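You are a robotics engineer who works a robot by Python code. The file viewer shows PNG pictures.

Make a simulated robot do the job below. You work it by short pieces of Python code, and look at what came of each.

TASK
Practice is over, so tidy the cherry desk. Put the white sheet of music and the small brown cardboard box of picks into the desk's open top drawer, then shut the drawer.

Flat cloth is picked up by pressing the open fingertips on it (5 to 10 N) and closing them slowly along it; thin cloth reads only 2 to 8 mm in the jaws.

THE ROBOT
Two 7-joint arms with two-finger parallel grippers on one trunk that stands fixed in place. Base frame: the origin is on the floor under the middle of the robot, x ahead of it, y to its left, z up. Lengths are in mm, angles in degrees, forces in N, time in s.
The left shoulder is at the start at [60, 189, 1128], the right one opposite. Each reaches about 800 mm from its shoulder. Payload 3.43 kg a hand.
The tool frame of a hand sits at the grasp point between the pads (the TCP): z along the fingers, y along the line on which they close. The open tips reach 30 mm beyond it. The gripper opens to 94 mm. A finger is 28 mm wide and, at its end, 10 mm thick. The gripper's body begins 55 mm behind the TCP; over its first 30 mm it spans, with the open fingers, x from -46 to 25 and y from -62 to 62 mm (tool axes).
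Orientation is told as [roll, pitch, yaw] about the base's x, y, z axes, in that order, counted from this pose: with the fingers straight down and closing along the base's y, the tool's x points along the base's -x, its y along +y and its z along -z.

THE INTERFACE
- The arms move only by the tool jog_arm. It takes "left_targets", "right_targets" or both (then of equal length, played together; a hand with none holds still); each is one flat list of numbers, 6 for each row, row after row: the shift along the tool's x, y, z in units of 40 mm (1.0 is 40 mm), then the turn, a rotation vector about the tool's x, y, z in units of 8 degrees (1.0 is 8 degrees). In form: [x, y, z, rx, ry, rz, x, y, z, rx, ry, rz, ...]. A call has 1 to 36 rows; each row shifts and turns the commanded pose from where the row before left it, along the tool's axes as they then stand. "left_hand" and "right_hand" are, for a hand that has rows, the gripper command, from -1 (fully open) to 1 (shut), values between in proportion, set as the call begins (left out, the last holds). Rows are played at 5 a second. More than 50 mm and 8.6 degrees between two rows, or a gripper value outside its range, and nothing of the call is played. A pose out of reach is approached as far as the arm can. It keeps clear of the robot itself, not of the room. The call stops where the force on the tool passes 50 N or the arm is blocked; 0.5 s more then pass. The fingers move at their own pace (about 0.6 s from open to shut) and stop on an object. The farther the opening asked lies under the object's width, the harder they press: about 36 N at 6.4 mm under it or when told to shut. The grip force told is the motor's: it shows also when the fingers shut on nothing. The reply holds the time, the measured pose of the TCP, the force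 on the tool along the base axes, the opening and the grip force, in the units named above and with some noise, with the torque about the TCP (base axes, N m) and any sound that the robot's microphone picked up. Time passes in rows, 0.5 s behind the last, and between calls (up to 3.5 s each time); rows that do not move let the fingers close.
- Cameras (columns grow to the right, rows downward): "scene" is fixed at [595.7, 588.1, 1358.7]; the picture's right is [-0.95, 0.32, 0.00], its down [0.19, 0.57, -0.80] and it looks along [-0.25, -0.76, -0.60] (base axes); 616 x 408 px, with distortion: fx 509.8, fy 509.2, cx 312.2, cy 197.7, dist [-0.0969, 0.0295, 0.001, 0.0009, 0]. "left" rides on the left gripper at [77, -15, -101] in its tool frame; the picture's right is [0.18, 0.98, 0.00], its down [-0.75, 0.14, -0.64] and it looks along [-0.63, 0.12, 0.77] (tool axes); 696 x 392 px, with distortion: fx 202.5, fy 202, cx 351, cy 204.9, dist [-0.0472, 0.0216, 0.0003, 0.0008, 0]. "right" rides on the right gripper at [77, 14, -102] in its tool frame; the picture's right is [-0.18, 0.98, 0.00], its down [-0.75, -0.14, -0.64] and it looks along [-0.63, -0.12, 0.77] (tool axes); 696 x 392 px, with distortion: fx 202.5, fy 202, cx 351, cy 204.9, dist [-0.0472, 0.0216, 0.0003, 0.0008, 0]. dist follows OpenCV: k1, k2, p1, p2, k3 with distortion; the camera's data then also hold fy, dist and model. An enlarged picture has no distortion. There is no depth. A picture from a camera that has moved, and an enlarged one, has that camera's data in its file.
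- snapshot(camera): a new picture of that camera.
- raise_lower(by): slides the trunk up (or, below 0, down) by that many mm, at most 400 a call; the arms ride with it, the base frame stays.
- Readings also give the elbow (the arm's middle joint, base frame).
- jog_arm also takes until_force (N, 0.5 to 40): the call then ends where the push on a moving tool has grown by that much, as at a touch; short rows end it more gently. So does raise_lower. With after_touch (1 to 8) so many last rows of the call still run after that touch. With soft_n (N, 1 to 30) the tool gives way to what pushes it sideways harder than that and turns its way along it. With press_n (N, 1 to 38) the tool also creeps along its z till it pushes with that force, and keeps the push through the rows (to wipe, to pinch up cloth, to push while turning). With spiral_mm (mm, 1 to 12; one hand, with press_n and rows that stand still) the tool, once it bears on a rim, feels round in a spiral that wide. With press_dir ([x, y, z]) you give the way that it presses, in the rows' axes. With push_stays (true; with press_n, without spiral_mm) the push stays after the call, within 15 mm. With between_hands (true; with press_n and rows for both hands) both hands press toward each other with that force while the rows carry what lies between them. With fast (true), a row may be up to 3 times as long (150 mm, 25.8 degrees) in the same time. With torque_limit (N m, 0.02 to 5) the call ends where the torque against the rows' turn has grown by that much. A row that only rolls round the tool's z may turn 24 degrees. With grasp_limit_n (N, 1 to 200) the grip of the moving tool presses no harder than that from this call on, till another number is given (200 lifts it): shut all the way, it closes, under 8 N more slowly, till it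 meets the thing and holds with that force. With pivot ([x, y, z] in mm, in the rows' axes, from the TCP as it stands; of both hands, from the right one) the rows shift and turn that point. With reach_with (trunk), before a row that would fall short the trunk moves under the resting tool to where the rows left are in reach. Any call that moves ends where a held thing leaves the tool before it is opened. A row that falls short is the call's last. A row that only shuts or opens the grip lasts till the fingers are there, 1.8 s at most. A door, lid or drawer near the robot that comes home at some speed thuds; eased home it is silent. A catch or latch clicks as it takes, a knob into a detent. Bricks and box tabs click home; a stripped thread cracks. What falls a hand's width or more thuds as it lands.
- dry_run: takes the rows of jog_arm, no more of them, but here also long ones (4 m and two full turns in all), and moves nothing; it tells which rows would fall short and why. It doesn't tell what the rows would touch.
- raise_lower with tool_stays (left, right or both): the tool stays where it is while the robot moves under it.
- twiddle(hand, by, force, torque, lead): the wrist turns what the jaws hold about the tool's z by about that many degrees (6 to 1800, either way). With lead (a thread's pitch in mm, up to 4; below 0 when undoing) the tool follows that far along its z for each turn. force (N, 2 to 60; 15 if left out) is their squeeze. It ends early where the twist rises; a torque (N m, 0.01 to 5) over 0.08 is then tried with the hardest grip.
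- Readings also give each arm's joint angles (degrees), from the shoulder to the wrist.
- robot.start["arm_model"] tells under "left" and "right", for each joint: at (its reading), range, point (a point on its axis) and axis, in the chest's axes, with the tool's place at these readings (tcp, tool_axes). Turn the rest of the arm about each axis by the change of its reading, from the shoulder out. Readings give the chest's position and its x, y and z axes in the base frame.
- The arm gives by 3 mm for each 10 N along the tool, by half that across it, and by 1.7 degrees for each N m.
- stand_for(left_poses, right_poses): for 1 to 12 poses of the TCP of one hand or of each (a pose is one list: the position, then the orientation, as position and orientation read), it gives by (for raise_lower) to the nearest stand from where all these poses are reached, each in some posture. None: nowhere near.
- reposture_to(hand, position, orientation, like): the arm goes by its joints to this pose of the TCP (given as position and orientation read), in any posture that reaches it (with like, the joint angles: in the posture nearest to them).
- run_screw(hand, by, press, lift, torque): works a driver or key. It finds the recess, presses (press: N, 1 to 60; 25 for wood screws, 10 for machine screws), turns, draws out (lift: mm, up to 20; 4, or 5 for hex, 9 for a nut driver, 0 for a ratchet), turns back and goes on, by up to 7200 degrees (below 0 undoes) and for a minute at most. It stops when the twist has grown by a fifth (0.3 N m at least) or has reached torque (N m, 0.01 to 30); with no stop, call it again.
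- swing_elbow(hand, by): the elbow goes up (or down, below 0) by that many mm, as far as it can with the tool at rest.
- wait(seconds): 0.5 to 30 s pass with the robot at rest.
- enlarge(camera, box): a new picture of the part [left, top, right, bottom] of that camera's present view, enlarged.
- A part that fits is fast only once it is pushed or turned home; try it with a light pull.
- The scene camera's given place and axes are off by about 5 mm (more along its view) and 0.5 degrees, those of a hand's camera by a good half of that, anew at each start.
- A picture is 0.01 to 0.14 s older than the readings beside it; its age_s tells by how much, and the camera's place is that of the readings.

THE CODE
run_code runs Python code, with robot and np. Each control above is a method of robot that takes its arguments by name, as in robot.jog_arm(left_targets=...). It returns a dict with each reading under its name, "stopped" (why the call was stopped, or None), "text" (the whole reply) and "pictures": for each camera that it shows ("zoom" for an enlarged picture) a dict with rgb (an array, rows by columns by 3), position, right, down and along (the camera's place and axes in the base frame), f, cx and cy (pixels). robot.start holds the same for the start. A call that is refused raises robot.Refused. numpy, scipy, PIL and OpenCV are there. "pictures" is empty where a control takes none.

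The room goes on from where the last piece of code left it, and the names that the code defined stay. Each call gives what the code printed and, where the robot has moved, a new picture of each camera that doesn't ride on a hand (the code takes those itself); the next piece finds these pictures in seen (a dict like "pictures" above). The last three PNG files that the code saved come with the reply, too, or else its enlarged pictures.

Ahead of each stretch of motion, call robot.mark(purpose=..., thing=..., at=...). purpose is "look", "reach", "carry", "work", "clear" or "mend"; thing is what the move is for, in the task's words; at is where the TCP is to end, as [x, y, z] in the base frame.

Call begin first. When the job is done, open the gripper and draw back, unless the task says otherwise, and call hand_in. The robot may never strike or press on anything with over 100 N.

Request:
begin()

```text
The code runs in /workdir/runs/start0.
time_s: 0.0
left_position: [443.2, 127.8, 985.6]
left_orientation: [0.0, 0.1, 0.1]
left_ft_force: [0.1, -0.3, 0.8]
left_ft_torque: [0.0, 0.0, -0.06]
left_width: 94.0
left_finger_force: 0.0
left_joint angles: [-9.1, 20.1, 20.8, 98.6, 0.0, 40.4, 9.1]
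left_elbow: [239.9, 161.1, 1373.8]
right_position: [427.3, -258.3, 999.4]
right_orientation: [0.0, 0.1, 0.0]
right_ft_force: [0.4, -0.5, -0.4]
right_ft_torque: [-0.03, 0.0, 0.0]
right_width: 93.9
right_finger_force: 0.2
right_joint angles: [10.8, 9.4, 33.7, 93.3, 0.0, 43.6, -10.8]
right_elbow: [217.4, -220.9, 1375.5]
trunk travel left (down, up): [-700.0, 290.0]
chest position: [2.0, -0.9, 1127.3]
chest axes: [[1.0, 0.0, -0.0016], [0.0, 1.0, 0.0004], [0.0016, -0.0004, 1.0]]
at 0 s; pictures: scene
```

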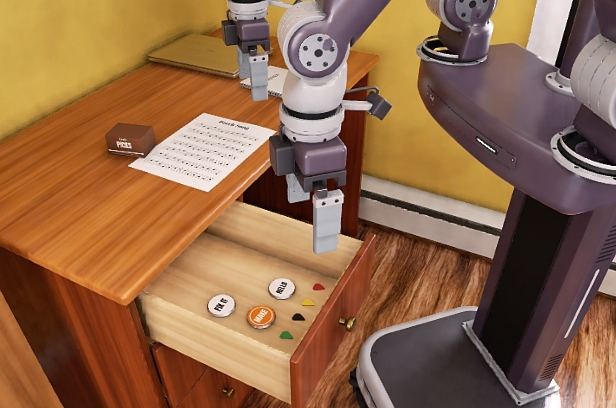

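```python
import json
from PIL import Image
print(robot.start.keys())
print(robot.start['arm_model'])
P={}
for c in ['scene','left','right']:
    r=robot.snapshot(camera=c)
    p=r['pictures'][c]
    P[c]=p
    print(c,{k:(v if k!='rgb' else v.shape) for k,v in p.items()})
    im=Image.fromarray(p['rgb']); im=im.resize((im.width*2,im.height*2),Image.LANCZOS); im.save(f'{c}0.png')
```

```text
dict_keys(['stopped', 'text', 'time_s', 'left_position', 'left_orientation', 'left_ft_force', 'left_ft_torque', 'left_width', 'left_finger_force', 'left_joint angles', 'left_elbow', 'right_position', 'right_orientation', 'right_ft_force', 'right_ft_torque', 'right_width', 'right_finger_force', 'right_joint angles', 'right_elbow', 'trunk travel left (down, up)', 'chest position', 'chest axes', 'pictures', 'arm_model'])
{'left': {'at': [-9.1, 20.11, 20.84, 98.65, -0.01, 40.38, 9.1], 'range': [[-129.0, 129.0], [-18.0, 155.0], [-26.0, 95.0], [2.0, 147.0], [-164.0, 164.0], [-115.0, 55.0], [-172.0, 172.0]], 'point': [[58.4, 189.2, -99.6], [58.2, 189.2, 0.4], [111.9, 180.7, 149.6], [240.3, 160.1, 247.0], [321.8, 147.0, 203.7], [439.8, 128.1, 63.9], [439.9, 128.1, -6.1]], 'axis': [[-0.0016, 0.0004, 1.0], [0.1581, 0.9874, -0.0001], [0.1581, 0.9874, -0.0001], [0.1581, 0.9874, -0.0001], [-0.6413, 0.1028, 0.7604], [0.1583, 0.9874, 0.0], [-0.002, 0.0003, 1.0]], 'slides': [False, False, False, False, False, False, False], 'tcp': [440.2, 128.1, -141.1], 'tool_axes': [[-1.0, 0.0001, -0.002], [0.0001, 1.0, -0.0003], [0.002, -0.0003, -1.0]]}, 'right': {'at': [10.83, 9.45, 33.69, 93.27, 0.01, 43.57, -10.84], 'range': [[-129.0, 129.0], [-18.0, 155.0], [-26.0, 95.0], [2.0, 147.0], [-164.0, 164.0], [-115.0, 55.0], [-172.0, 172.0]], 'point': [[58.4, -188.5, -99.4], [58.2, -188.4, 0.6], [83.6, -193.3, 157.2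], [214.9, -218.4, 249.6], [298.2, -234.3, 211.0], [423.0, -258.2, 78.0], [423.1, -258.2, 8.0]], 'axis': [[0.0016, -0.0004, -1.0], [0.1879, 0.9822, -0.0001], [0.1879, 0.9822, -0.0001], [0.1879, 0.9822, -0.0001], [0.6784, -0.1299, -0.7231], [0.188, 0.9822, 0.0], [0.0021, -0.0004, -1.0]], 'slides': [False, False, False, False, False, False, False], 'tcp': [423.4, -258.3, -127.0], 'tool_axes': [[-1.0, 0.0, -0.0021], [0.0, 1.0, -0.0004], [0.0021, -0.0004, -1.0]]}}
scene {'position': array([ 595.7,  588.1, 1358.7]), 'right': array([-0.949 ,  0.3152,  0.    ]), 'down': array([ 0.1902,  0.5728, -0.7973]), 'along': array([-0.2513, -0.7567, -0.6035]), 'f': 509.8, 'cx': 312.2, 'cy': 197.7, 'fy': 509.2, 'dist': array([-0.0969,  0.0295,  0.001 ,  0.0009,  0.    ]), 'model': 'radial', 'age_s': 0.09, 'rgb': (408, 616, 3)}
left {'position': array([ 366.1,  111.4, 1085.9]), 'right': array([-1.829e-01,  9.831e-01,  7.000e-04]), 'down': array([0.7544, 0.1399, 0.6413]), 'along': array([ 0.6304,  0.1179, -0.7674]), 'f': 202.5, 'cx': 351.0, 'cy': 204.9, 'fy': 202.0, 'dist': array([-0.0472,  0.0216,  0.0003,  0.0008,  0.    ]), 'model': 'radial', 'age_s': 0.045, 'rgb': (392, 696, 3)}
right {'position': array([ 350.4, -246.4, 1100.5]), 'right': array([1.856e-01, 9.826e-01, 6.000e-04]), 'down': array([ 0.7551, -0.143 ,  0.6398]), 'along': array([ 0.6288, -0.1183, -0.7685]), 'f': 202.5, 'cx': 351.0, 'cy': 204.9, 'fy': 202.0, 'dist': array([-0.0472,  0.0216,  0.0003,  0.0008,  0.    ]), 'model': 'radial', 'age_s': 0.018, 'rgb': (392, 696, 3)}
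at 0 s; pictures: scene0.png, left0.png, right0.png
```

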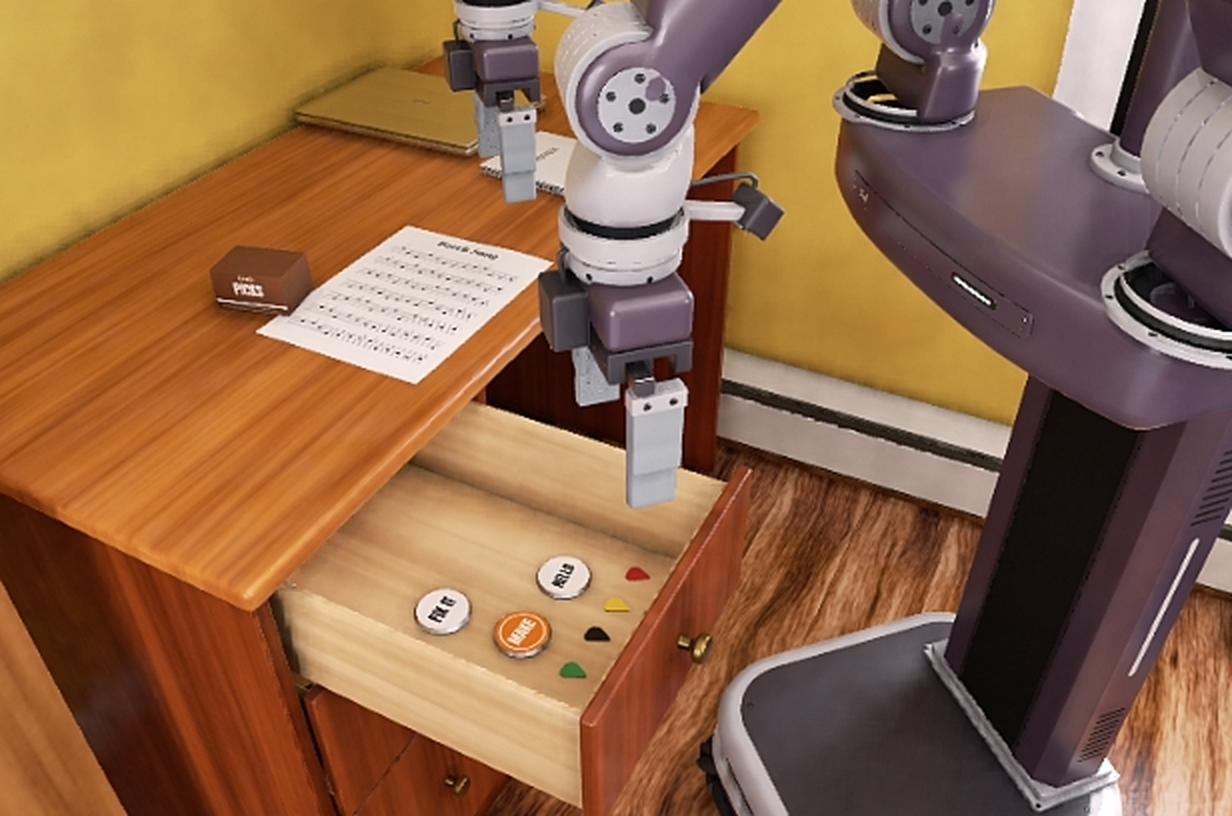

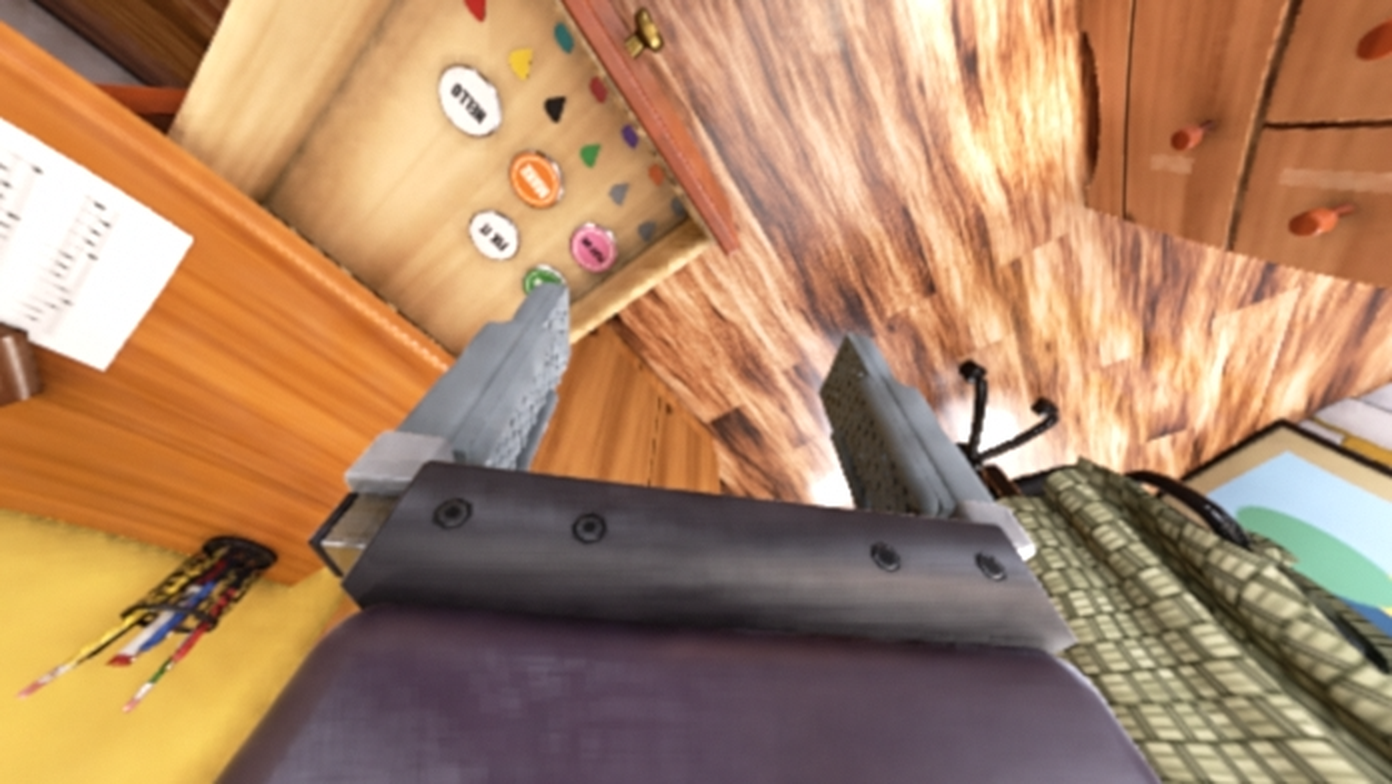

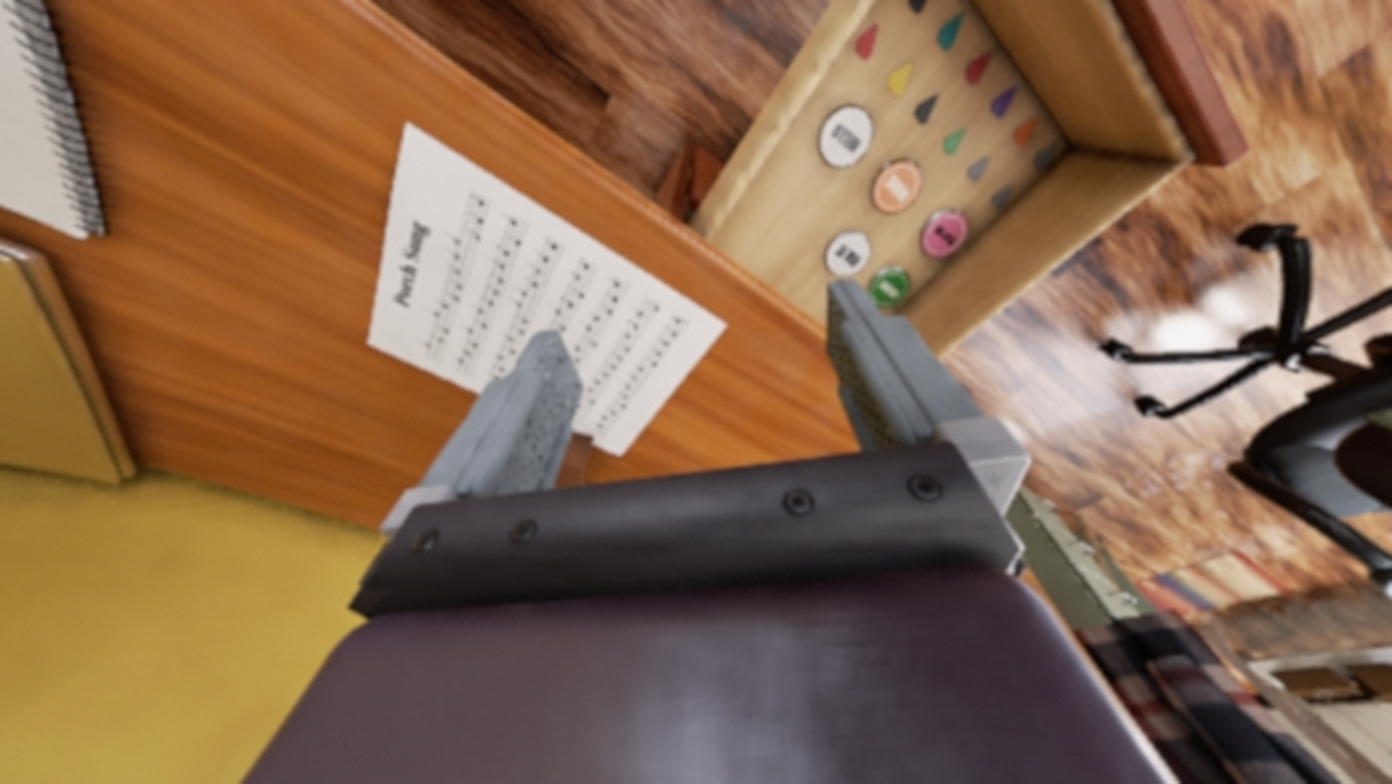

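```python
import cv2
from scipy.spatial.transform import Rotation as Rot
def ray(p,uv):
    uv=np.array(uv,float)
    if 'dist' in p and p.get('dist') is not None:
        K=np.array([[p['f'],0,p['cx']],[0,p.get('fy',p['f']),p['cy']],[0,0,1]])
        n=cv2.undistortPointsIter(uv.reshape(1,1,2),K,np.array(p['dist'],float),None,None,(cv2.TERM_CRITERIA_COUNT|cv2.TERM_CRITERIA_EPS,100,1e-9)).ravel()
    else:
        n=np.array([(uv[0]-p['cx'])/p['f'],(uv[1]-p['cy'])/p.get('fy',p['f'])])
    d=np.array(p['along'])+n[0]*np.array(p['right'])+n[1]*np.array(p['down'])
    return np.array(p['position'],float),d/np.linalg.norm(d)
def onz(p,uv,z):
    o,d=ray(p,uv); return o+d*(z-o[2])/d[2]
def tri(*obs):
    A=np.zeros((3,3));b=np.zeros(3);R=[]
    for p,uv in obs:
        o,d=ray(p,uv);M=np.eye(3)-np.outer(d,d);A+=M;b+=M@o;R.append((o,M))
    x=np.linalg.solve(A,b)
    return x,[round(float(np.linalg.norm(M@(x-o))),1) for o,M in R]
def proj(p,X):
    X=np.array(X,float)-np.array(p['position'])
    c=np.array([X@p['right'],X@p['down'],X@p['along']])
    x,y=c[0]/c[2],c[1]/c[2]
    if 'dist' in p and p.get('dist') is not None:
        k1,k2,p1,p2,k3=p['dist'];r2=x*x+y*y;rad=1+k1*r2+k2*r2*r2+k3*r2**3
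        x,y=x*rad+2*p1*x*y+p2*(r2+2*x*x),y*rad+p1*(r2+2*y*y)+2*p2*x*y
    return np.array([p['cx']+p['f']*x,p['cy']+p.get('fy',p['f'])*y])
np.set_printoptions(precision=1,suppress=True)
Z={}
def zoom(name,c,box):
    r=robot.enlarge(camera=c,box=box); p=r['pictures']['zoom']; Z[name]=p
    Image.fromarray(p['rgb']).save(name+'.png'); print(name,p['rgb'].shape,p['f'],p['cx'],p['cy']); return p
zoom('sheet','scene',[90,95,290,205])
zoom('box','scene',[95,110,175,175])
zoom('drawer','scene',[100,185,400,408])
```

```text
sheet (411, 616, 3) 1529.3 682.4 352.3
box (411, 616, 3) 3130.1 1413.9 551.6
drawer (411, 616, 3) 909.3 423.9 23.2
at 0 s; pictures: sheet.png, box.png, drawer.png
```

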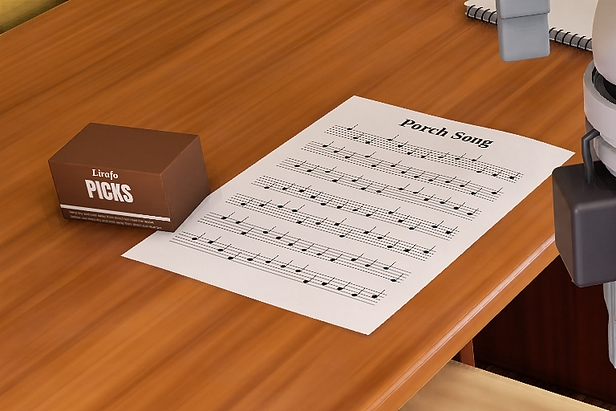

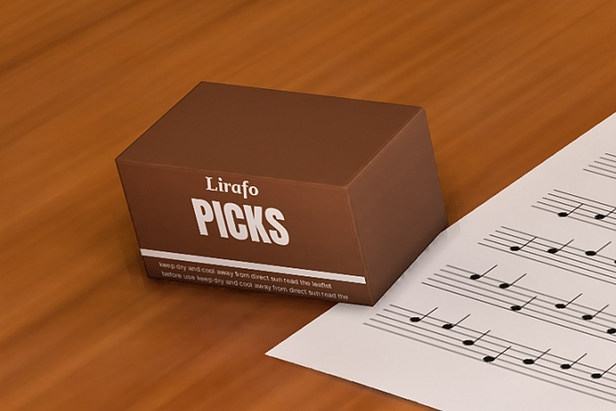

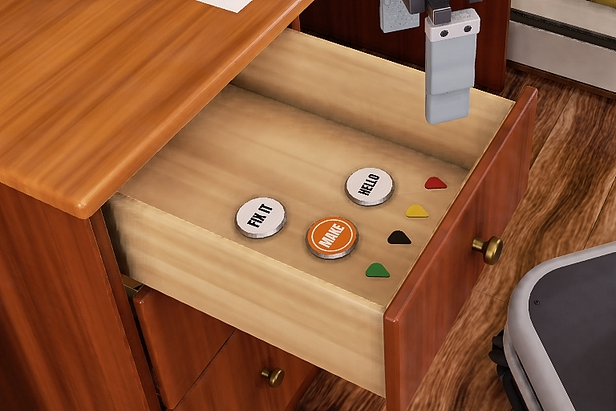

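```python
zoom('rsheet','right',[165,45,385,245])
zoom('lsheet','left',[0,20,240,220])
zoom('ldrawer','left',[80,0,390,200])
```

```text
rsheet (390, 696, 3) 383.4 496.3 311.3
lsheet (390, 696, 3) 382.9 775.2 360.2
ldrawer (390, 696, 3) 382.6 570.7 398.7
at 0 s; pictures: rsheet.png, lsheet.png, ldrawer.png
```

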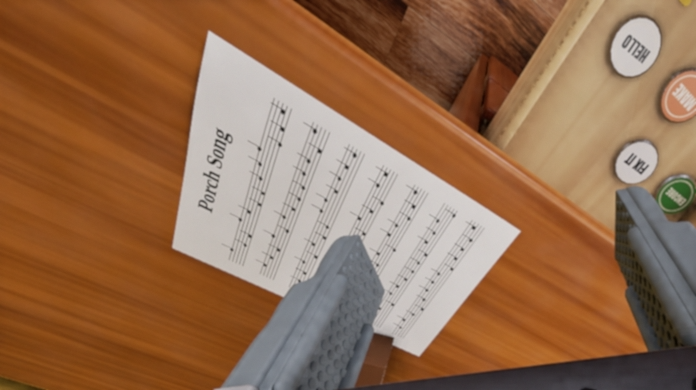

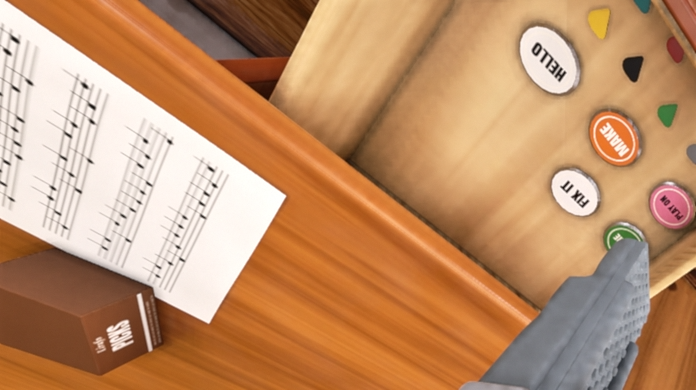

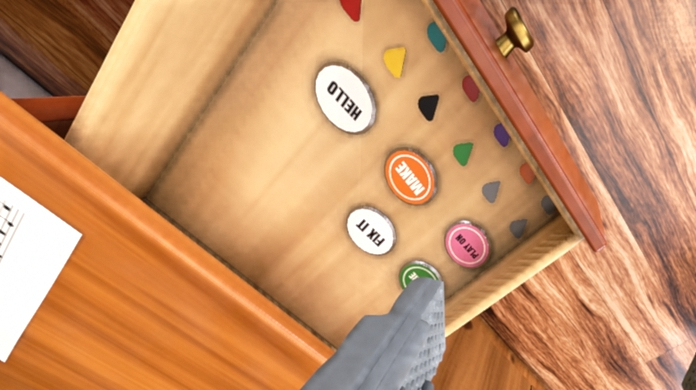

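```python
zoom('rdrawer','right',[330,0,640,200])
zoom('sfront','scene',[270,215,400,408])
zoom('sfar','scene',[140,20,390,170])
```

```text
rdrawer (390, 696, 3) 382.4 94.9 398.7
sfront (411, 616, 3) 1063.2 259.6 -36.2
sfar (411, 616, 3) 1229.8 425.6 458.6
at 0 s; pictures: rdrawer.png, sfront.png, sfar.png
```

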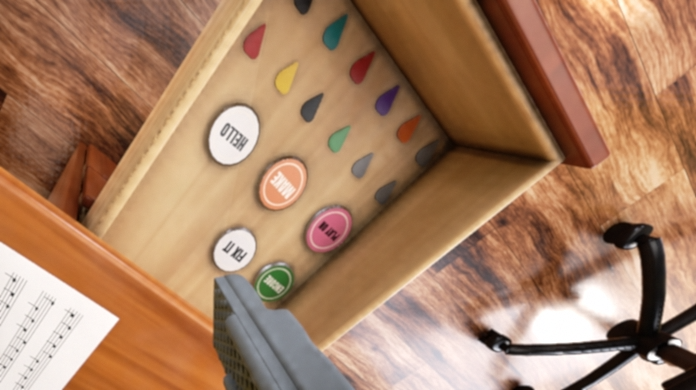

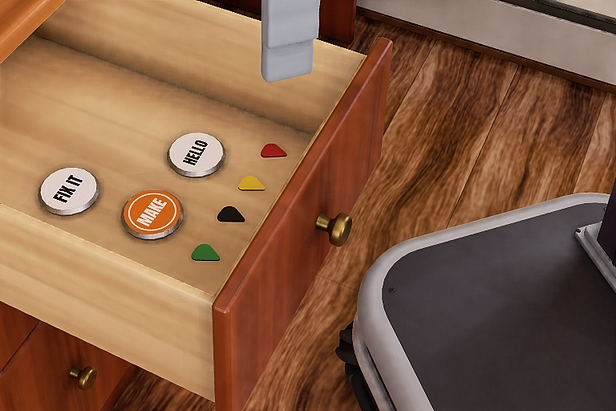

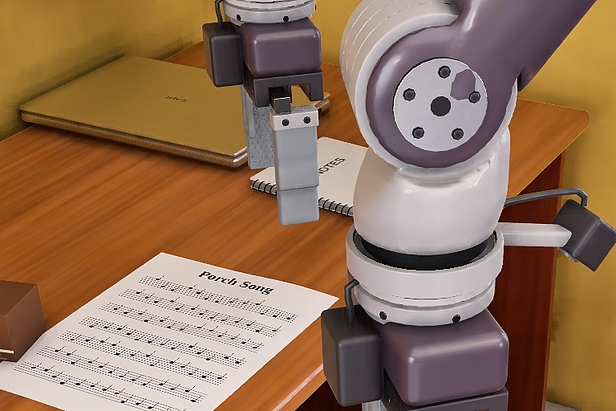

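```python
S=Z['sheet'];Rr=Z['rsheet'];L=Z['lsheet'];B=Z['box'];D=Z['drawer'];LD=Z['ldrawer'];RD=Z['rdrawer'];SF=Z['sfront']
pts={
'sh_topL':[(S,(354.5,95.5)),(Rr,(172.5,248))],
'sh_topR':[(S,(574.5,152.5)),(Rr,(209,30.5))],
'sh_botR':[(S,(368.5,335)),(Rr,(521,231)),(L,(286,196))],
'sh_botL':[(S,(121,255.5)),(Rr,(419,356)),(L,(210,323.5))],
'hello':[(D,(369,185)),(LD,(345,98)),(RD,(233,134))],
'make':[(D,(331,236)),(LD,(411,177)),(RD,(283,183))],
'fixit':[(D,(260,216)),(LD,(370,230)),(RD,(234,249))],
'redpick':[(D,(435,183)),(RD,(254,42))],
'yellowpick':[(D,(416,211)),(LD,(395,61)),(RD,(287,78))],
'greenpick':[(D,(377,270)),(LD,(463,153)),(RD,(339,138))],
'playon':[(LD,(467,244)),(RD,(329,229))],
'encore':[(LD,(420,278)),(RD,(274,281))],
'knob':[(SF,(341,229)),(LD,(520,29))],
'frontcornerTop_outer':[(SF,(227,309)),(LD,(605,246)),(RD,(608,153))],
'frontcornerTop_inner':[(SF,(213,305)),(LD,(594,251)),(RD,(591,168))],
'box_top_frontL':[(B,(116,159)),(L,(101,375))],
'box_top_frontR':[(B,(346,186)),(L,(80,319))],
'box_bot_frontR':[(B,(373,305)),(L,(153,288))],
'box_bot_frontL':[(B,(148,278)),(L,(163,342))],
}
X={}
for k,v in pts.items():
    X[k],e=tri(*v); print(k,X[k],e)
```

```text
sh_topL [ 491.6 -624.2  741.5] [1.5, 1.5]
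sh_topR [ 334.8 -464.8  742. ] [2.9, 2.9]
sh_botR [ 534.7 -257.2  757.4] [4.8, 1.5, 5.7]
sh_botL [ 689.  -412.1  756.2] [5.3, 1.1, 6.1]
hello [ 425.4 -107.9  590.7] [5.2, 4.2, 3.4]
make [484.9 -48.1 591.9] [4.2, 3.1, 3.1]
fixit [ 552.7 -101.3  591. ] [3.5, 3.8, 3.1]
redpick [354.3 -87.9 587.2] [3.4, 3.4]
yellowpick [386.9 -55.3 590.1] [4.8, 4.1, 3.0]
greenpick [450.7   8.6 589.9] [3.6, 2.4, 2.7]
playon [544.2  14.1 599.1] [0.3, 0.3]
encore [600.3 -46.1 599.1] [1.0, 1.0]
knob [345.5  62.7 641.8] [3.5, 3.5]
frontcornerTop_outer [476.4 163.6 726.5] [1.9, 0.7, 1.4]
frontcornerTop_inner [484.5 155.9 725.6] [1.6, 1.9, 1.1]
box_top_frontL [ 725.6 -473.3  808.6] [6.2, 6.2]
box_top_frontR [ 649.6 -425.1  811.1] [6.8, 6.8]
box_bot_frontR [ 650.9 -431.4  758. ] [6.3, 6.3]
box_bot_frontL [ 727.6 -480.4  755.2] [6.1, 6.1]
at 0 s; pictures: none, as the robot has not moved
```

```python
from scipy.optimize import least_squares
camof={id(S):'scene',id(B):'scene',id(D):'scene',id(SF):'scene',id(Rr):'right',id(RD):'right',id(L):'left',id(LD):'left'}
def adj(p,d):
    q=dict(p); R=Rot.from_rotvec(np.radians(d[3:6])).as_matrix()
    q['position']=np.array(p['position'])+d[:3]
    for k in ['right','down','along']: q[k]=R@np.array(p[k])
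    return q
names=[k for k in pts if not k.startswith('frontcorner')]
cams=['scene','left','right']
def res(x):
    r=[]; C={c:x[6*i:6*i+6] for i,c in enumerate(cams)}
    for c in cams:
        s=1 if c=='scene' else 0.6
        r+=list(C[c][:3]/(5*s))+list(C[c][3:]/(0.5*s))
    Xs={k:x[18+3*i:21+3*i] for i,k in enumerate(names)}
    for k in names:
        for p,uv in pts[k]:
            q=adj(p,C[camof[id(p)]]); sg=1.0 if camof[id(p)]!='scene' else 1.5
            if k=='knob': sg*=3
            r+=list((proj(q,Xs[k])-uv)/sg)
    zs=[Xs[k][2] for k in ['sh_topL','sh_topR','sh_botR','sh_botL']]
    r+=list((np.array(zs)-np.mean(zs))/1.0)
    zs=[Xs[k][2] for k in ['hello','make','fixit','playon','encore']]
    r+=list((np.array(zs)-np.mean(zs))/1.0)
    return np.array(r)
x0=np.concatenate([np.zeros(18)]+[X[k] for k in names])
sol=least_squares(res,x0); print(sol.cost)
C={c:sol.x[6*i:6*i+6] for i,c in enumerate(cams)}
np.set_printoptions(precision=2)
print(C)
np.set_printoptions(precision=1)
XA={k:sol.x[18+3*i:21+3*i] for i,k in enumerate(names)}
for k in names: print(k,XA[k])
for a,b in [('sh_topL','sh_topR'),('sh_topR','sh_botR'),('sh_botR','sh_botL'),('sh_botL','sh_topL')]:
    d=XA[b]-XA[a]; print(a,b,np.linalg.norm(d),np.degrees(np.arctan2(d[1],d[0])))
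```

```text
7.715907126961003
{'scene': array([-1.76,  1.89,  5.07, -0.37,  0.36, -0.14]), 'left': array([ 0.32, -2.69, -2.7 ,  0.14, -0.09, -0.19]), 'right': array([ 0.31,  2.01,  0.88, -0.09,  0.01,  0.14])}
sh_topL [ 484.7 -599.1  766.8]
sh_topR [ 334.1 -448.   766.7]
sh_botR [ 529.2 -253.6  766.8]
sh_botL [ 680.5 -404.8  766.3]
hello [ 421.7 -106.7  602.8]
make [480.3 -48.2 603. ]
fixit [ 546.7 -100.6  602.9]
redpick [350.8 -89.6 599.9]
yellowpick [384.2 -55.3 601.2]
greenpick [447.2   7.5 600.4]
playon [542.4  13.6 603.1]
encore [597.9 -46.1 603.1]
knob [344.2  64.8 659.6]
box_top_frontL [ 718.3 -470.4  815. ]
box_top_frontR [ 642.4 -421.2  818.1]
box_bot_frontR [ 642.7 -423.6  767.9]
box_bot_frontL [ 719.2 -474.7  763.7]
sh_topL sh_topR 213.3017314815627 134.9216398265712
sh_topR sh_botR 275.43709713456366 44.88613124733715
sh_botR sh_botL 213.89728222880052 -44.973319588746804
sh_botL sh_topL 275.8306480612004 -135.23733871903312
at 0 s; pictures: none, as the robot has not moved
```

```python
def res2(x):
    r=list(res(x)); Xs={k:x[18+3*i:21+3*i] for i,k in enumerate(names)}
    for a,b,l in [('sh_topL','sh_topR',215.9),('sh_topR','sh_botR',279.4),('sh_botR','sh_botL',215.9),('sh_botL','sh_topL',279.4)]:
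        r.append((np.linalg.norm(Xs[a]-Xs[b])-l)/0.7)
    return np.array(r)
sol=least_squares(res2,sol.x); print(sol.cost)
C={c:sol.x[6*i:6*i+6] for i,c in enumerate(cams)}
XA={k:sol.x[18+3*i:21+3*i] for i,k in enumerate(names)}
N=np.array([1,-1,0])/2**.5; U=np.array([1,1,0])/2**.5; UP=np.array([0,0,1.])
def dk(X): X=np.array(X); return np.array([X@N,X@U,X[2]])
def bs(a,b,z): return a*N+b*U+z*UP
for k in names: print(k,XA[k],dk(XA[k]))
Sa,Ba,Da,SFa,SC,FARa=[adj(p,C['scene']) for p in (S,B,D,SF,P['scene'],Z['sfar'])]
Ra,RDa,RC=[adj(p,C['right']) for p in (Rr,RD,P['right'])]
La,LDa,LC=[adj(p,C['left']) for p in (L,LD,P['left'])]
zd=XA['sh_topL'][2]
print('desk edge (right cam, silhouette)',[dk(onz(Ra,uv,zd-8)) for uv in [(296,0),(400,75),(500,150),(612,232)]])
print('desk edge (left cam)',[dk(onz(La,uv,zd-8)) for uv in [(140,0),(270,102),(540,312)]])
print('front panel',dk(tri((SFa,(227,309)),(LDa,(605,246)),(RDa,(608,153)))[0]),dk(tri((SFa,(213,305)),(LDa,(594,251)),(RDa,(591,168)))[0]))
x,e=tri((SFa,(213,301)),(LDa,(582,237)),(RDa,(562,162)));print('left wall top front',dk(x),e)
x,e=tri((LDa,(560,212)),(RDa,(452,146)));print('floor corner',dk(x),e, dk(onz(RDa,(452,146),595)))
for z in [715,720,725,730,735]:
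    print(z,'panel far corner',dk(onz(SFa,(378,37),z)),dk(onz(SFa,(393,41),z)),'right wall top',dk(onz(SFa,(365,55),z)),dk(onz(Da,(290,30),z)),dk(onz(RDa,(85,218),z)),dk(onz(RDa,(243,0),z)),dk(onz(LDa,(65,140),z)),dk(onz(LDa,(135,0),z)))
print('floor/right wall',dk(onz(LDa,(146,200),595)),dk(onz(LDa,(275,0),595)),dk(onz(Da,(232,84),595)),dk(onz(Da,(468,170),595)))
for z in [812,815]:
  print('box top',[dk(onz(Ba,uv,z)) for uv in [(116,159),(346,186),(424,107),(201,82)]])
print('box bottom',[dk(onz(Ba,uv,zd)) for uv in [(148,278),(373,305),(449,227)]])
```

```text
8.950302702907914
sh_topL [ 485.5 -606.3  762.8] [772.  -85.4 762.8]
sh_topR [ 333.  -453.5  762.5] [556.1 -85.2 762.5]
sh_botR [ 530.4 -256.2  763.3] [556.2 193.9 763.3]
sh_botL [ 683.1 -408.9  762.6] [772.1 193.9 762.6]
hello [ 421.7 -108.   598.1] [374.6 221.8 598.1]
make [480.8 -49.1 598.3] [374.7 305.3 598.3]
fixit [ 547.8 -101.9  598.2] [459.4 315.3 598.2]
redpick [350.1 -90.7 595.5] [311.7 183.4 595.5]
yellowpick [383.9 -56.2 596.7] [311.2 231.7 596.7]
greenpick [447.4   7.1 595.8] [311.3 321.4 595.8]
playon [543.4  13.2 598.4] [374.9 393.6 598.4]
encore [599.4 -47.  598.4] [457.1 390.6 598.4]
knob [343.6  64.8 655.7] [197.1 288.8 655.7]
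box_top_frontL [ 721.  -474.4  811.9] [845.3 174.4 811.9]
box_top_frontR [ 644.4 -424.9  815.1] [756.1 155.3 815.1]
box_bot_frontR [ 644.7 -427.4  764.5] [758.  153.7 764.5]
box_bot_frontL [ 721.8 -478.8  760.2] [849.  171.8 760.2]
desk edge (right cam, silhouette) [array([505.3, -41. , 754.8]), array([505.5,  39. , 754.8]), array([507.7, 135.2, 754.8]), array([509.3, 273.1, 754.8])]
desk edge (left cam) [array([495.6,  96.8, 754.8]), array([496.1, 160.7, 754.8]), array([495.9, 375.4, 754.8])]
front panel [220.9 447.9 730. ] [232.  448.2 729.1]
left wall top front [237.5 436.2 714.9] [0.4, 1.1, 1.5]
floor corner [253.7 422.7 612.6] [4.7, 4.7] [244.7 431.1 595. ]
715 panel far corner [238.1 110.8 715. ] [223.4 109.8 715. ] right wall top [239.4 139.9 715. ] [524.  141.7 715. ] [510.  121.4 715. ] [327.5 134.2 715. ] [534.3 138.9 715. ] [397.6 138.7 715. ]
720 panel far corner [236.2 116.4 720. ] [221.7 115.4 720. ] right wall top [237.6 145.3 720. ] [519.9 147.1 720. ] [508.8 120.8 720. ] [328.7 133.4 720. ] [529.5 141.5 720. ] [394.7 141.4 720. ]
725 panel far corner [234.4 122.  725. ] [220.  121.1 725. ] right wall top [235.7 150.7 725. ] [515.9 152.5 725. ] [507.7 120.2 725. ] [329.9 132.6 725. ] [524.7 144.2 725. ] [391.7 144.1 725. ]
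730 panel far corner [232.6 127.6 730. ] [218.3 126.7 730. ] right wall top [233.9 156.1 730. ] [511.9 157.9 730. ] [506.5 119.6 730. ] [331.2 131.8 730. ] [519.9 146.9 730. ] [388.8 146.8 730. ]
735 panel far corner [230.7 133.2 735. ] [216.6 132.3 735. ] right wall top [232.1 161.4 735. ] [507.9 163.2 735. ] [505.4 119.  735. ] [332.4 131.  735. ] [515.1 149.6 735. ] [385.9 149.5 735. ]
floor/right wall [645.6 147.2 595. ] [366.2 144.5 595. ] [623.5 144.6 595. ] [286.2 146.8 595. ]
box top [array([845.6, 174.1, 812. ]), array([759.9, 151.9, 812. ]), array([774.2,  94.9, 812. ]), array([860.2, 117.2, 812. ])]
box top [array([841. , 177.7, 815. ]), array([755.8, 155.6, 815. ]), array([770. ,  98.9, 815. ]), array([855.6, 121.2, 815. ])]
box bottom [array([845.7, 174.5, 762.8]), array([760.2, 151.7, 762.8]), array([772.3,  96.7, 762.8])]
at 0 s; pictures: none, as the robot has not moved
```

```python
R0=np.diag([-1.,1,-1])
def Rof(o): return Rot.from_euler('xyz',o,degrees=True).as_matrix()@R0
def oof(R): return Rot.from_matrix(R@R0.T).as_euler('xyz',degrees=True)
def hand(az,tilt=0,roll=0):
    # tilt: fingers leaned forward from straight down; roll about the tool's z
    return Rot.from_euler('z',az,degrees=True).as_matrix()@Rot.from_euler('y',-tilt,degrees=True).as_matrix()@R0@Rot.from_euler('z',roll,degrees=True).as_matrix()
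AM=robot.start['arm_model']
def fk(side,q,chest=np.array([2.0,-0.9,1127.3])):
    m=AM[side]; T=np.eye(4); ptsj=[]
    for i in range(7):
        p=np.array(m['point'][i]); ax=np.array(m['axis'][i]); ax=ax/np.linalg.norm(ax)
        ptsj.append(T[:3,:3]@p+T[:3,3]+chest)
        R=Rot.from_rotvec(ax*np.radians(q[i]-m['at'][i])).as_matrix()
        Ti=np.eye(4);Ti[:3,:3]=R;Ti[:3,3]=p-R@p; T=T@Ti
    return T[:3,:3]@np.array(m['tcp'])+T[:3,3]+chest, T[:3,:3]@np.array(m['tool_axes']).T, ptsj
def ik(side,p,R,q0,dz=0):
    ch=np.array([2.0,-0.9,1127.3+dz]); rg=np.array(AM[side]['range'])
    def f(q):
        a,b,_=fk(side,q,ch); return np.concatenate([a-p,200*Rot.from_matrix(b@R.T).as_rotvec(),0.01*(q-q0)])
    s=least_squares(f,np.clip(q0,rg[:,0]+1,rg[:,1]-1),bounds=(rg[:,0],rg[:,1]))
    return s.x,np.linalg.norm(s.fun[:6])
qL=np.array(robot.start['left_joint angles']);qR=np.array(robot.start['right_joint angles'])
for dz in [0,-80]:
  print('dz',dz)
  for nm,side,p,R in [('press0','right',bs(664,90,792),hand(-90)),('press1','right',bs(560,288,792),hand(0)),
    ('box35','right',bs(808,134,790),hand(-30.5,35)),('box45','right',bs(808,134,790),hand(-30.5,45)),
    ('boxput','right',bs(460,225,625),hand(-45,40)),('boxput2','right',bs(450,240,625),hand(-25,40)),
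    ('pinch+','left',bs(465,288,772),hand(-45,72,90)),('pinch-','left',bs(465,288,772),hand(-45,72,-90)),
    ('lay+','left',bs(365,288,640),hand(-45,30,90)),('push0','left',bs(190,288,715),hand(-45,45)),('push1','left',bs(505,288,715),hand(-45,45))]:
    q,e=ik(side,p,R,qL if side=='left' else qR,dz); print(nm,p,q,round(e,1))
print(hand(-45,72,90),hand(-45,72,-90))
```

```text
dz 0
press0 [ 533.2 -405.9  792. ] [24.6 67.2 18.6 50.2 -0.  44.1 65.4] 0.0
press1 [ 599.6 -192.3  792. ] [ 0.3 73.4 13.4 44.3  0.  49.  -0.3] 0.0
box35 [ 666.1 -476.6  790. ] [ 24.3  87.4   7.1  31.4 -10.7  19.6  15.2] 0.0
box45 [ 666.1 -476.6  790. ] [ 24.   88.8  -4.7  54.2  56.8  -5.5 -52. ] 0.1
boxput [ 484.4 -166.2  625. ] [-19.4  85.3  27.4  62.1  70.4 -37.9  -7.7] 0.0
boxput2 [ 487.9 -148.5  625. ] [-17.4  79.3  39.5  59.2  44.2 -38.4  -2.2] 0.0
pinch+ [ 532.5 -125.2  772. ] [-27.7  70.8  39.8  57.3 -19.  -60.4 -85.8] 0.0
pinch- [ 532.5 -125.2  772. ] [-27.7  74.2  31.2  64.7 -18.6 -62.5  93.3] 0.0
lay+ [461.7 -54.4 640. ] [-27.4  73.6  41.   54.  -27.4 -19.3 -79.3] 0.0
push0 [338.   69.3 715. ] [ -5.4  51.2  66.6  84.9 -30.2 -63.7 -15.9] 0.0
push1 [ 560.7 -153.4  715. ] [-31.   85.2  12.8  55.1 -30.5 -19.7  19. ] 0.0
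dz -80
press0 [ 533.2 -405.9  792. ] [24.6 55.1 19.9 55.7 -0.  49.4 65.4] 0.0
press1 [ 599.6 -192.3  792. ] [ 0.3 60.9 15.5 50.   0.  53.7 -0.3] 0.0
box35 [ 666.1 -476.6  790. ] [ 24.3  70.4  14.2  39.9 -10.   21.1  14.4] 0.0
box45 [ 666.1 -476.6  790. ] [ 24.   76.4  -6.4  66.7  72.9  -4.8 -68.2] 0.1
boxput [ 484.4 -166.2  625. ] [-19.4  66.2  34.4  74.9  69.5 -38.2  -6.6] 0.0
boxput2 [ 487.9 -148.5  625. ] [-17.4  59.2  47.4  71.4  44.1 -38.4  -2.2] 0.0
pinch+ [ 532.5 -125.2  772. ] [-27.7  52.2  45.9  67.8 -19.4 -58.5 -85.1] 0.0
pinch- [ 532.5 -125.2  772. ] [-27.7  56.8  35.6  76.2 -18.8 -61.1  93.9] 0.0
lay+ [461.7 -54.4 640. ] [-27.4  53.6  49.3  63.9 -29.8 -17.8 -76.8] 0.0
push0 [338.   69.3 715. ] [ -5.4  29.6  69.3  99.9 -31.3 -60.3 -13.6] 0.0
push1 [ 560.7 -153.4  715. ] [-31.   68.6  16.9  67.1 -31.2 -19.3  19.8] 0.0
[[ 0.7  0.2  0.7]
 [ 0.7 -0.2 -0.7]
 [-0.   1.  -0.3]] [[-0.7 -0.2  0.7]
 [-0.7  0.2 -0.7]
 [-0.  -1.  -0.3]]
at 0 s; pictures: none, as the robot has not moved
```

```python
from PIL import ImageDraw
boxc=np.array([[845.6,174.1],[759.9,151.9],[774.2,94.9],[860.2,117.2]])
def sheetc(c,phi):
    R=np.array([[np.cos(phi),-np.sin(phi)],[np.sin(phi),np.cos(phi)]])
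    return np.array([c+R@np.array(v) for v in [(108,-139.7),(-108,-139.7),(-108,139.7),(108,139.7)]])
def sep(A,Bq):
    best=-1e9
    for Pn,Q in((A,Bq),(Bq,A)):
        for i in range(4):
            e=Pn[(i+1)%4]-Pn[i]; n=np.array([e[1],-e[0]])/np.linalg.norm(e)
            if n@(Pn[i]-Pn.mean(0))<0:n=-n
            best=max(best,min((Q-Pn[i])@n))
    return best
from scipy.interpolate import PchipInterpolator as PC
tt=[0,0.12,0.3,0.55,0.8,1.0]
key=np.array([[664,54.3,0],[636,60,4],[618,100,20],[608,175,48],[599,250,77],[592,288,90]],float)
path=PC(tt,key)
im=Image.new('RGB',(700,700),'white');dr=ImageDraw.Draw(im)
def px(v): return (float(500-v[1]),float(900-v[0]))
dr.polygon([px(v) for v in boxc],fill='brown');dr.line([px((508,-200)),px((508,500))],fill='black')
dr.line([px(v) for v in [(508,146),(243,146),(243,431),(508,431)]],fill='orange')
for t in np.linspace(0,1,21):
    k=path(t);cs=sheetc(k[:2],np.radians(k[2])); dr.polygon([px(v) for v in cs],outline='blue')
    i=np.argmin(cs[:,0]);print(round(t,2),k,round(sep(cs,boxc),1),cs[i])
im.save('plan.png')
```

```text
0.0 [664.   54.3   0. ] -12.1 [556.  -85.4]
0.05 [650.3  55.5   1.1] 3.4 [539.6 193.1]
0.1 [639.3  58.5   3.1] 17.5 [523.9 192.2]
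0.15 [631.9  63.5   5.8] 28.2 [510.4 191.6]
0.2 [626.1  73.5   9.9] 37.3 [495.7 192.6]
0.25 [621.5  86.6  14.9] 41.7 [481.2 193.9]
0.3 [618. 100.  20.] 37.0 [468.7 194.3]
0.35 [615.4 113.5  25.2] 27.8 [458.3 194.1]
0.4 [613.3 128.3  30.7] 13.4 [449.1 193.4]
0.45 [611.5 143.9  36.4] -6.1 [441.6 192.2]
0.5 [609.8 159.6  42.2] -17.4 [435.9 190.5]
0.55 [608. 175.  48.] -11.4 [431.9 188.2]
0.6 [606.1 190.6  54. ] 7.4 [429.6 185.3]
0.65 [604.3 206.7  60.3] 22.6 [429.5 182. ]
0.7 [602.5 222.5  66.6] 32.8 [431.4 179. ]
0.75 [600.8 237.2  72.3] 37.9 [434.8 176.9]
0.8 [599. 250.  77.] 39.1 [438.6 176.2]
0.85 [597.2 261.1  81. ] 38.1 [442.3 176.4]
0.9 [595.5 271.2  84.5] 35.4 [446.1 177.1]
0.95 [593.7 280.3  87.6] 31.8 [449.5 178.3]
1.0 [592. 288.  90.] 34.3 [452.3 180. ]
at 0 s; pictures: plan.png
```

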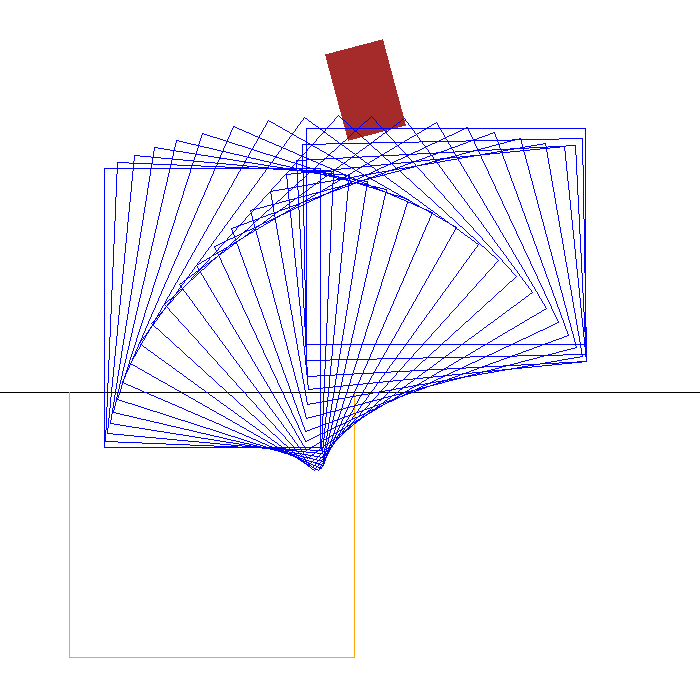

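```python
tt=[0,0.12,0.3,0.48,0.65,0.83,1.0]
key=np.array([[664,54.3,0],[632,70,1],[609,135,5],[598,205,13],[594,257,30],[593,282,60],[592,288,90]],float)
path=PC(tt,key)
for t in np.linspace(0,1,21):
    k=path(t);cs=sheetc(k[:2],np.radians(k[2]))
    i=np.argmin(cs[:,0]);print(round(t,2),k,round(sep(cs,boxc),1),cs[i],round(cs[:,1].max()))
print('desk left end',[dk(onz(SC,uv,758)) for uv in [(124,297),(60,266),(0,238)]])
from scipy.spatial.transform import Slerp
ST={}
def upd(r):
    for s in ['left','right']:
        if s+'_position' in r: ST[s]=(np.array(r[s+'_position'],float),Rof(r[s+'_orientation']))
    return r
upd(robot.start)
def rows_of(start,poses):
    p,R=start;out=[]
    for q,Q in poses:
        out+=list(R.T@(q-p)/40)+list(np.degrees(Rot.from_matrix(R.T@Q).as_rotvec())/8); p,R=q,Q
    return [float(v) for v in out]
def flow(start,ways,vmax=36,wmax=7.0,n=None):
    # smooth path through waypoints, eased at both ends
    Ps=np.array([start[0]]+[w[0] for w in ways]);Rs=Rot.from_matrix([start[1]]+[w[1] for w in ways])
    seg=[max(np.linalg.norm(Ps[i+1]-Ps[i])/vmax,np.degrees((Rs[i].inv()*Rs[i+1]).magnitude())/wmax,1e-3) for i in range(len(ways))]
    s=np.concatenate([[0],np.cumsum(seg)]); sl=Slerp(s,Rs)
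    f=PC(s,Ps) if len(ways)>1 else (lambda x:Ps[0]+(Ps[1]-Ps[0])*x/s[-1])
    m=n or int(np.ceil(s[-1]))+2
    while True:
        w=np.minimum(np.minimum(np.arange(1,m+1),np.arange(m,0,-1))/3,1); x=np.minimum(np.cumsum(w)/w.sum()*s[-1],s[-1])
        ps=[(np.array(f(v)),sl(v).as_matrix()) for v in x]
        rw=np.array(rows_of(start,ps)).reshape(-1,6)
        if n or (np.linalg.norm(rw[:,:3],axis=1).max()*40<48 and np.linalg.norm(rw[:,3:],axis=1).max()*8<8.4): return ps
        m+=1
def show(r,sides=('left','right')):
    upd(r); print('t',r.get('time_s'),'stopped',r.get('stopped'))
    for s in sides:
        print(s,'desk',dk(r[s+'_position']),'ori',r[s+'_orientation'],'F',r[s+'_ft_force'],'T',r[s+'_ft_torque'],'w',r[s+'_width'],'g',r[s+'_finger_force'],'q',r[s+'_joint angles'])
    ex=[l for l in r['text'].split('\n') if not l.startswith(('left_','right_','time_s','chest axes','trunk travel'))]
    print(' | '.join(ex))
def snap(c,name=None,sc=2):
    p=robot.snapshot(camera=c)['pictures'][c]; P[c]=p
    im=Image.fromarray(p['rgb']); im.resize((im.width*sc,im.height*sc),Image.LANCZOS).save((name or c)+'.png'); return p
ps=flow(ST['right'],[(bs(655,72,850),hand(-84)),(bs(664,74,803),hand(-90))]); print(len(ps))
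print(robot.dry_run(right_targets=rows_of(ST['right'],ps))['text'])
```

```text
0.0 [664.   54.3   0. ] -12.1 [556.  -85.4] 194
0.05 [648.6  58.6   0.3] 3.7 [539.9 197.8] 199
0.1 [635.9  66.4   0.8] 17.1 [526.1 204.6] 207
0.15 [627.   77.1   1.4] 26.8 [515.5 214.1] 219
0.2 [619.7  94.3   2.4] 34.5 [506.  229.4] 238
0.25 [613.7 114.8   3.6] 40.2 [497.2 247.5] 261
0.3 [609. 135.   5.] 43.8 [489.2 264.8] 284
0.35 [605.1 154.5   6.7] 45.4 [481.6 280.8] 306
0.4 [601.8 174.8   8.7] 44.8 [473.8 296.5] 329
0.45 [599.2 194.2  11.2] 41.4 [466.  310.2] 352
0.5 [597.3 211.9  14.4] 34.4 [458.1 320.5] 374
0.55 [595.9 229.2  18.7] 21.5 [448.8 327. ] 396
0.6 [594.7 244.9  24. ] 12.4 [439.2 328.7] 416
0.65 [594. 257.  30.] 34.3 [430.6 324. ] 432
0.7 [593.6 266.2  37.2] 51.8 [423.2 312.2] 443
0.75 [593.4 274.   45.7] 64.7 [418.  294.2] 449
0.8 [593.2 279.8  54.7] 70.3 [416.7 272.3] 449
0.85 [592.9 283.1  63.4] 68.4 [419.6 249. ] 442
0.9 [592.6 285.6  72.2] 60.5 [426.5 225.6] 431
0.95 [592.3 287.3  81. ] 47.0 [437.4 202.5] 416
1.0 [592. 288.  90.] 34.3 [452.3 180. ] 396
desk left end [array([512.5, 483.8, 758. ]), array([662.6, 482.2, 758. ]), array([824.5, 483.5, 758. ])]
16
every row is in reach
at 0 s; pictures: scene
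```

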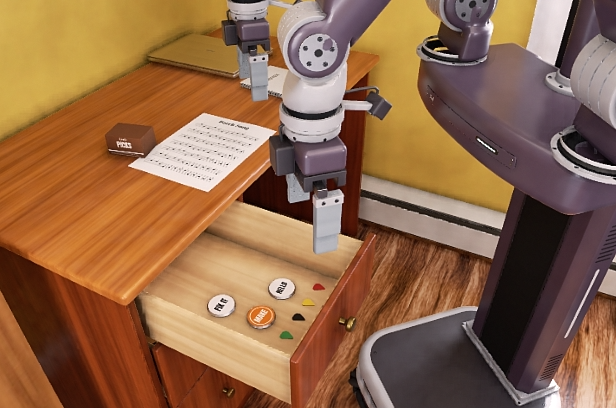

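```python
robot.mark(purpose='reach',thing='white sheet of music',at=[float(v) for v in bs(664,74,793)])
r=robot.jog_arm(right_targets=rows_of(ST['right'],ps),right_hand=-0.72); show(r,['right'])
snap('right');zoom('z1','scene',[70,40,330,215])
```

```text
t 4.3 stopped None
right desk [662.6  73.  803.1] ori [0.1, -0.1, -89.9] F [1.2, 0.6, 0.1] T [-0.01, 0.02, -0.01] w 81.1 g 0.1 q [26.4, 61.2, 24.0, 51.5, -0.2, 43.0, 63.7]
right joints allow a turn about the tool's z of: [100.0, -230.0] | chest position: [2.6, -1.1, 1128.1]
z1 (411, 616, 3) 1158.4 571.7 370.6
at 4 s; pictures: scene, right.png, z1.png
```

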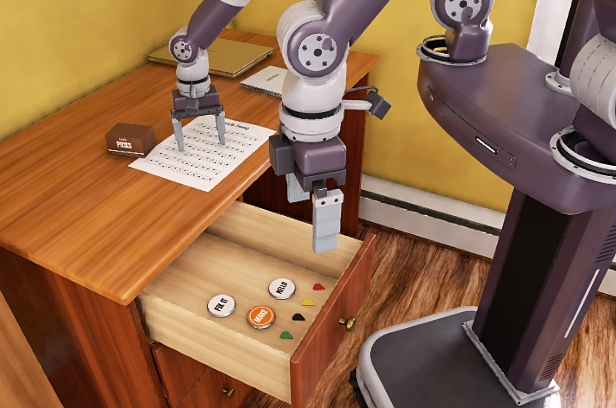

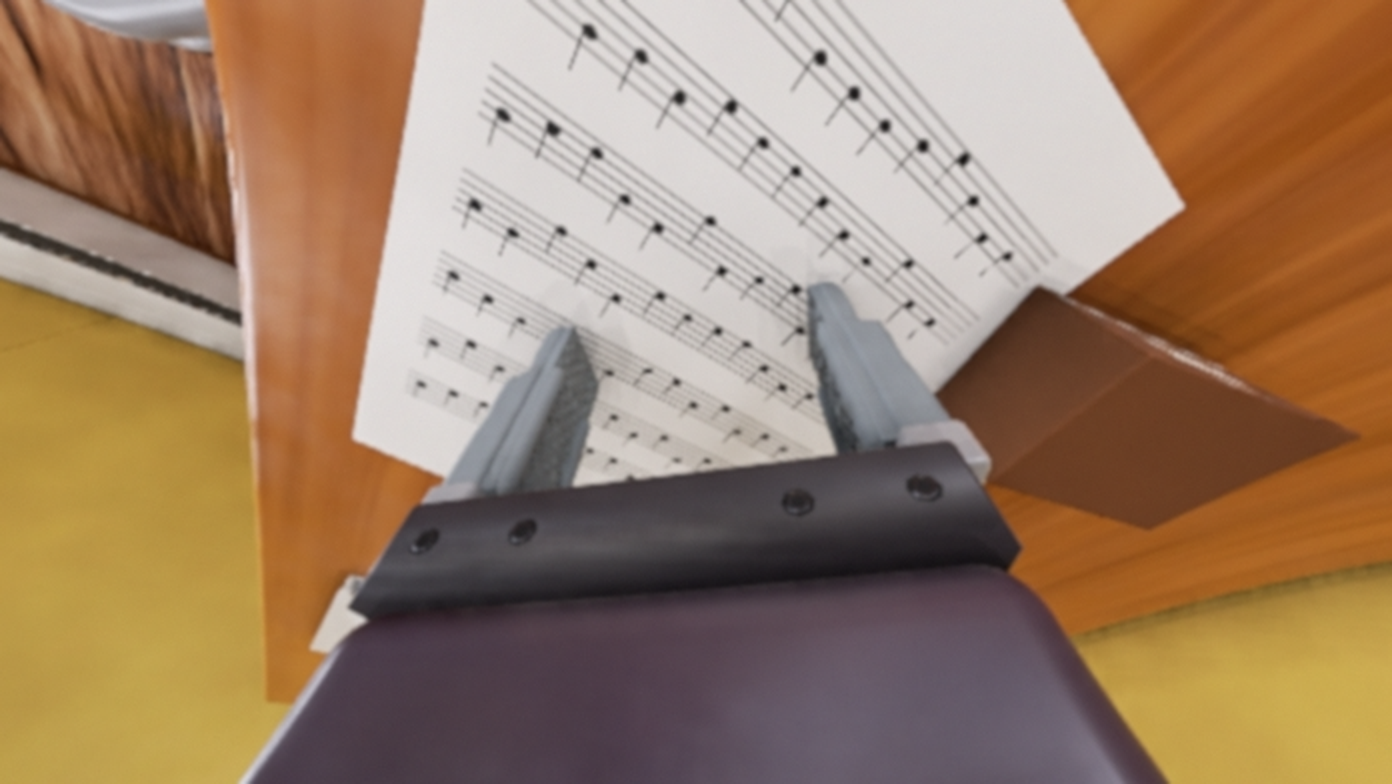

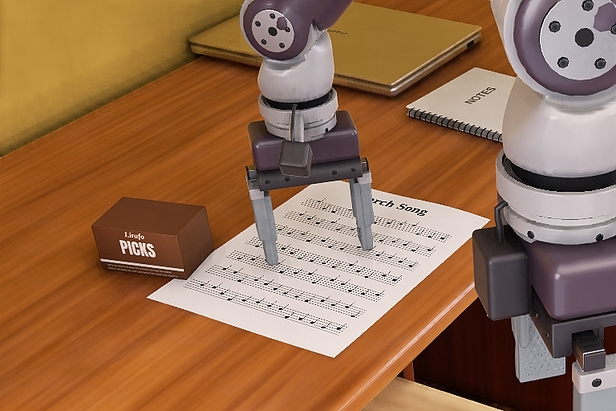

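```python
pr=P['right']
for nm,uv,z in [('botL',(592.5,103.5),762),('topR',(176,219),762),('boxbotFR',(520,143),763),('boxtopFR',(577,170),812),('boxtopFL',(680,218),811),('boxtopBL',(575,264),811),('edge',(104,0),750),('edge',(121,160),750),('edge',(133,349),750)]:
    print(nm,dk(onz(pr,uv,z)))
print(tri((pr,(592.5,103.5)),(Sa,(121,255.5)),(Ra,(419,356))))
r=robot.jog_arm(right_targets=[0,0,0.1,0,0,0]*5,until_force=2.5); show(r,['right'])
```

```text
botL [768.3 199.1 762. ]
topR [552.5 -77.4 762. ]
boxbotFR [756.1 159.  763. ]
boxtopFR [749.  160.9 812. ]
boxtopFL [839.9 179.6 811. ]
boxtopBL [853.3 123.9 811. ]
edge [502.5  73.1 750. ]
edge [501.1 -40.8 750. ]
edge [ 501.2 -704.4  750. ]
(array([ 681.9, -405.4,  764.2]), [3.7, 1.0, 3.5])
t 5.8 stopped stopped in row 5 (right hand): the force on the tool changed by as much as was asked; the commanded pose now lies on the row's line, as far along as the tool got
right desk [662.8  71.8 791.2] ori [0.0, 0.0, -89.9] F [-0.3, -0.2, 1.1] T [0.01, -0.01, -0.03] w 81.1 g 0.1 q [26.4, 63.5, 23.6, 50.1, -0.1, 42.7, 63.6]
right joints allow a turn about the tool's z of: [100.0, -230.0] | chest position: [2.5, -1.0, 1128.0] | stopped in row 5 (right hand): the force on the tool changed by as much as was asked; the commanded pose now lies on the row's line, as far along as the tool got
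at 6 s; pictures: scene
```

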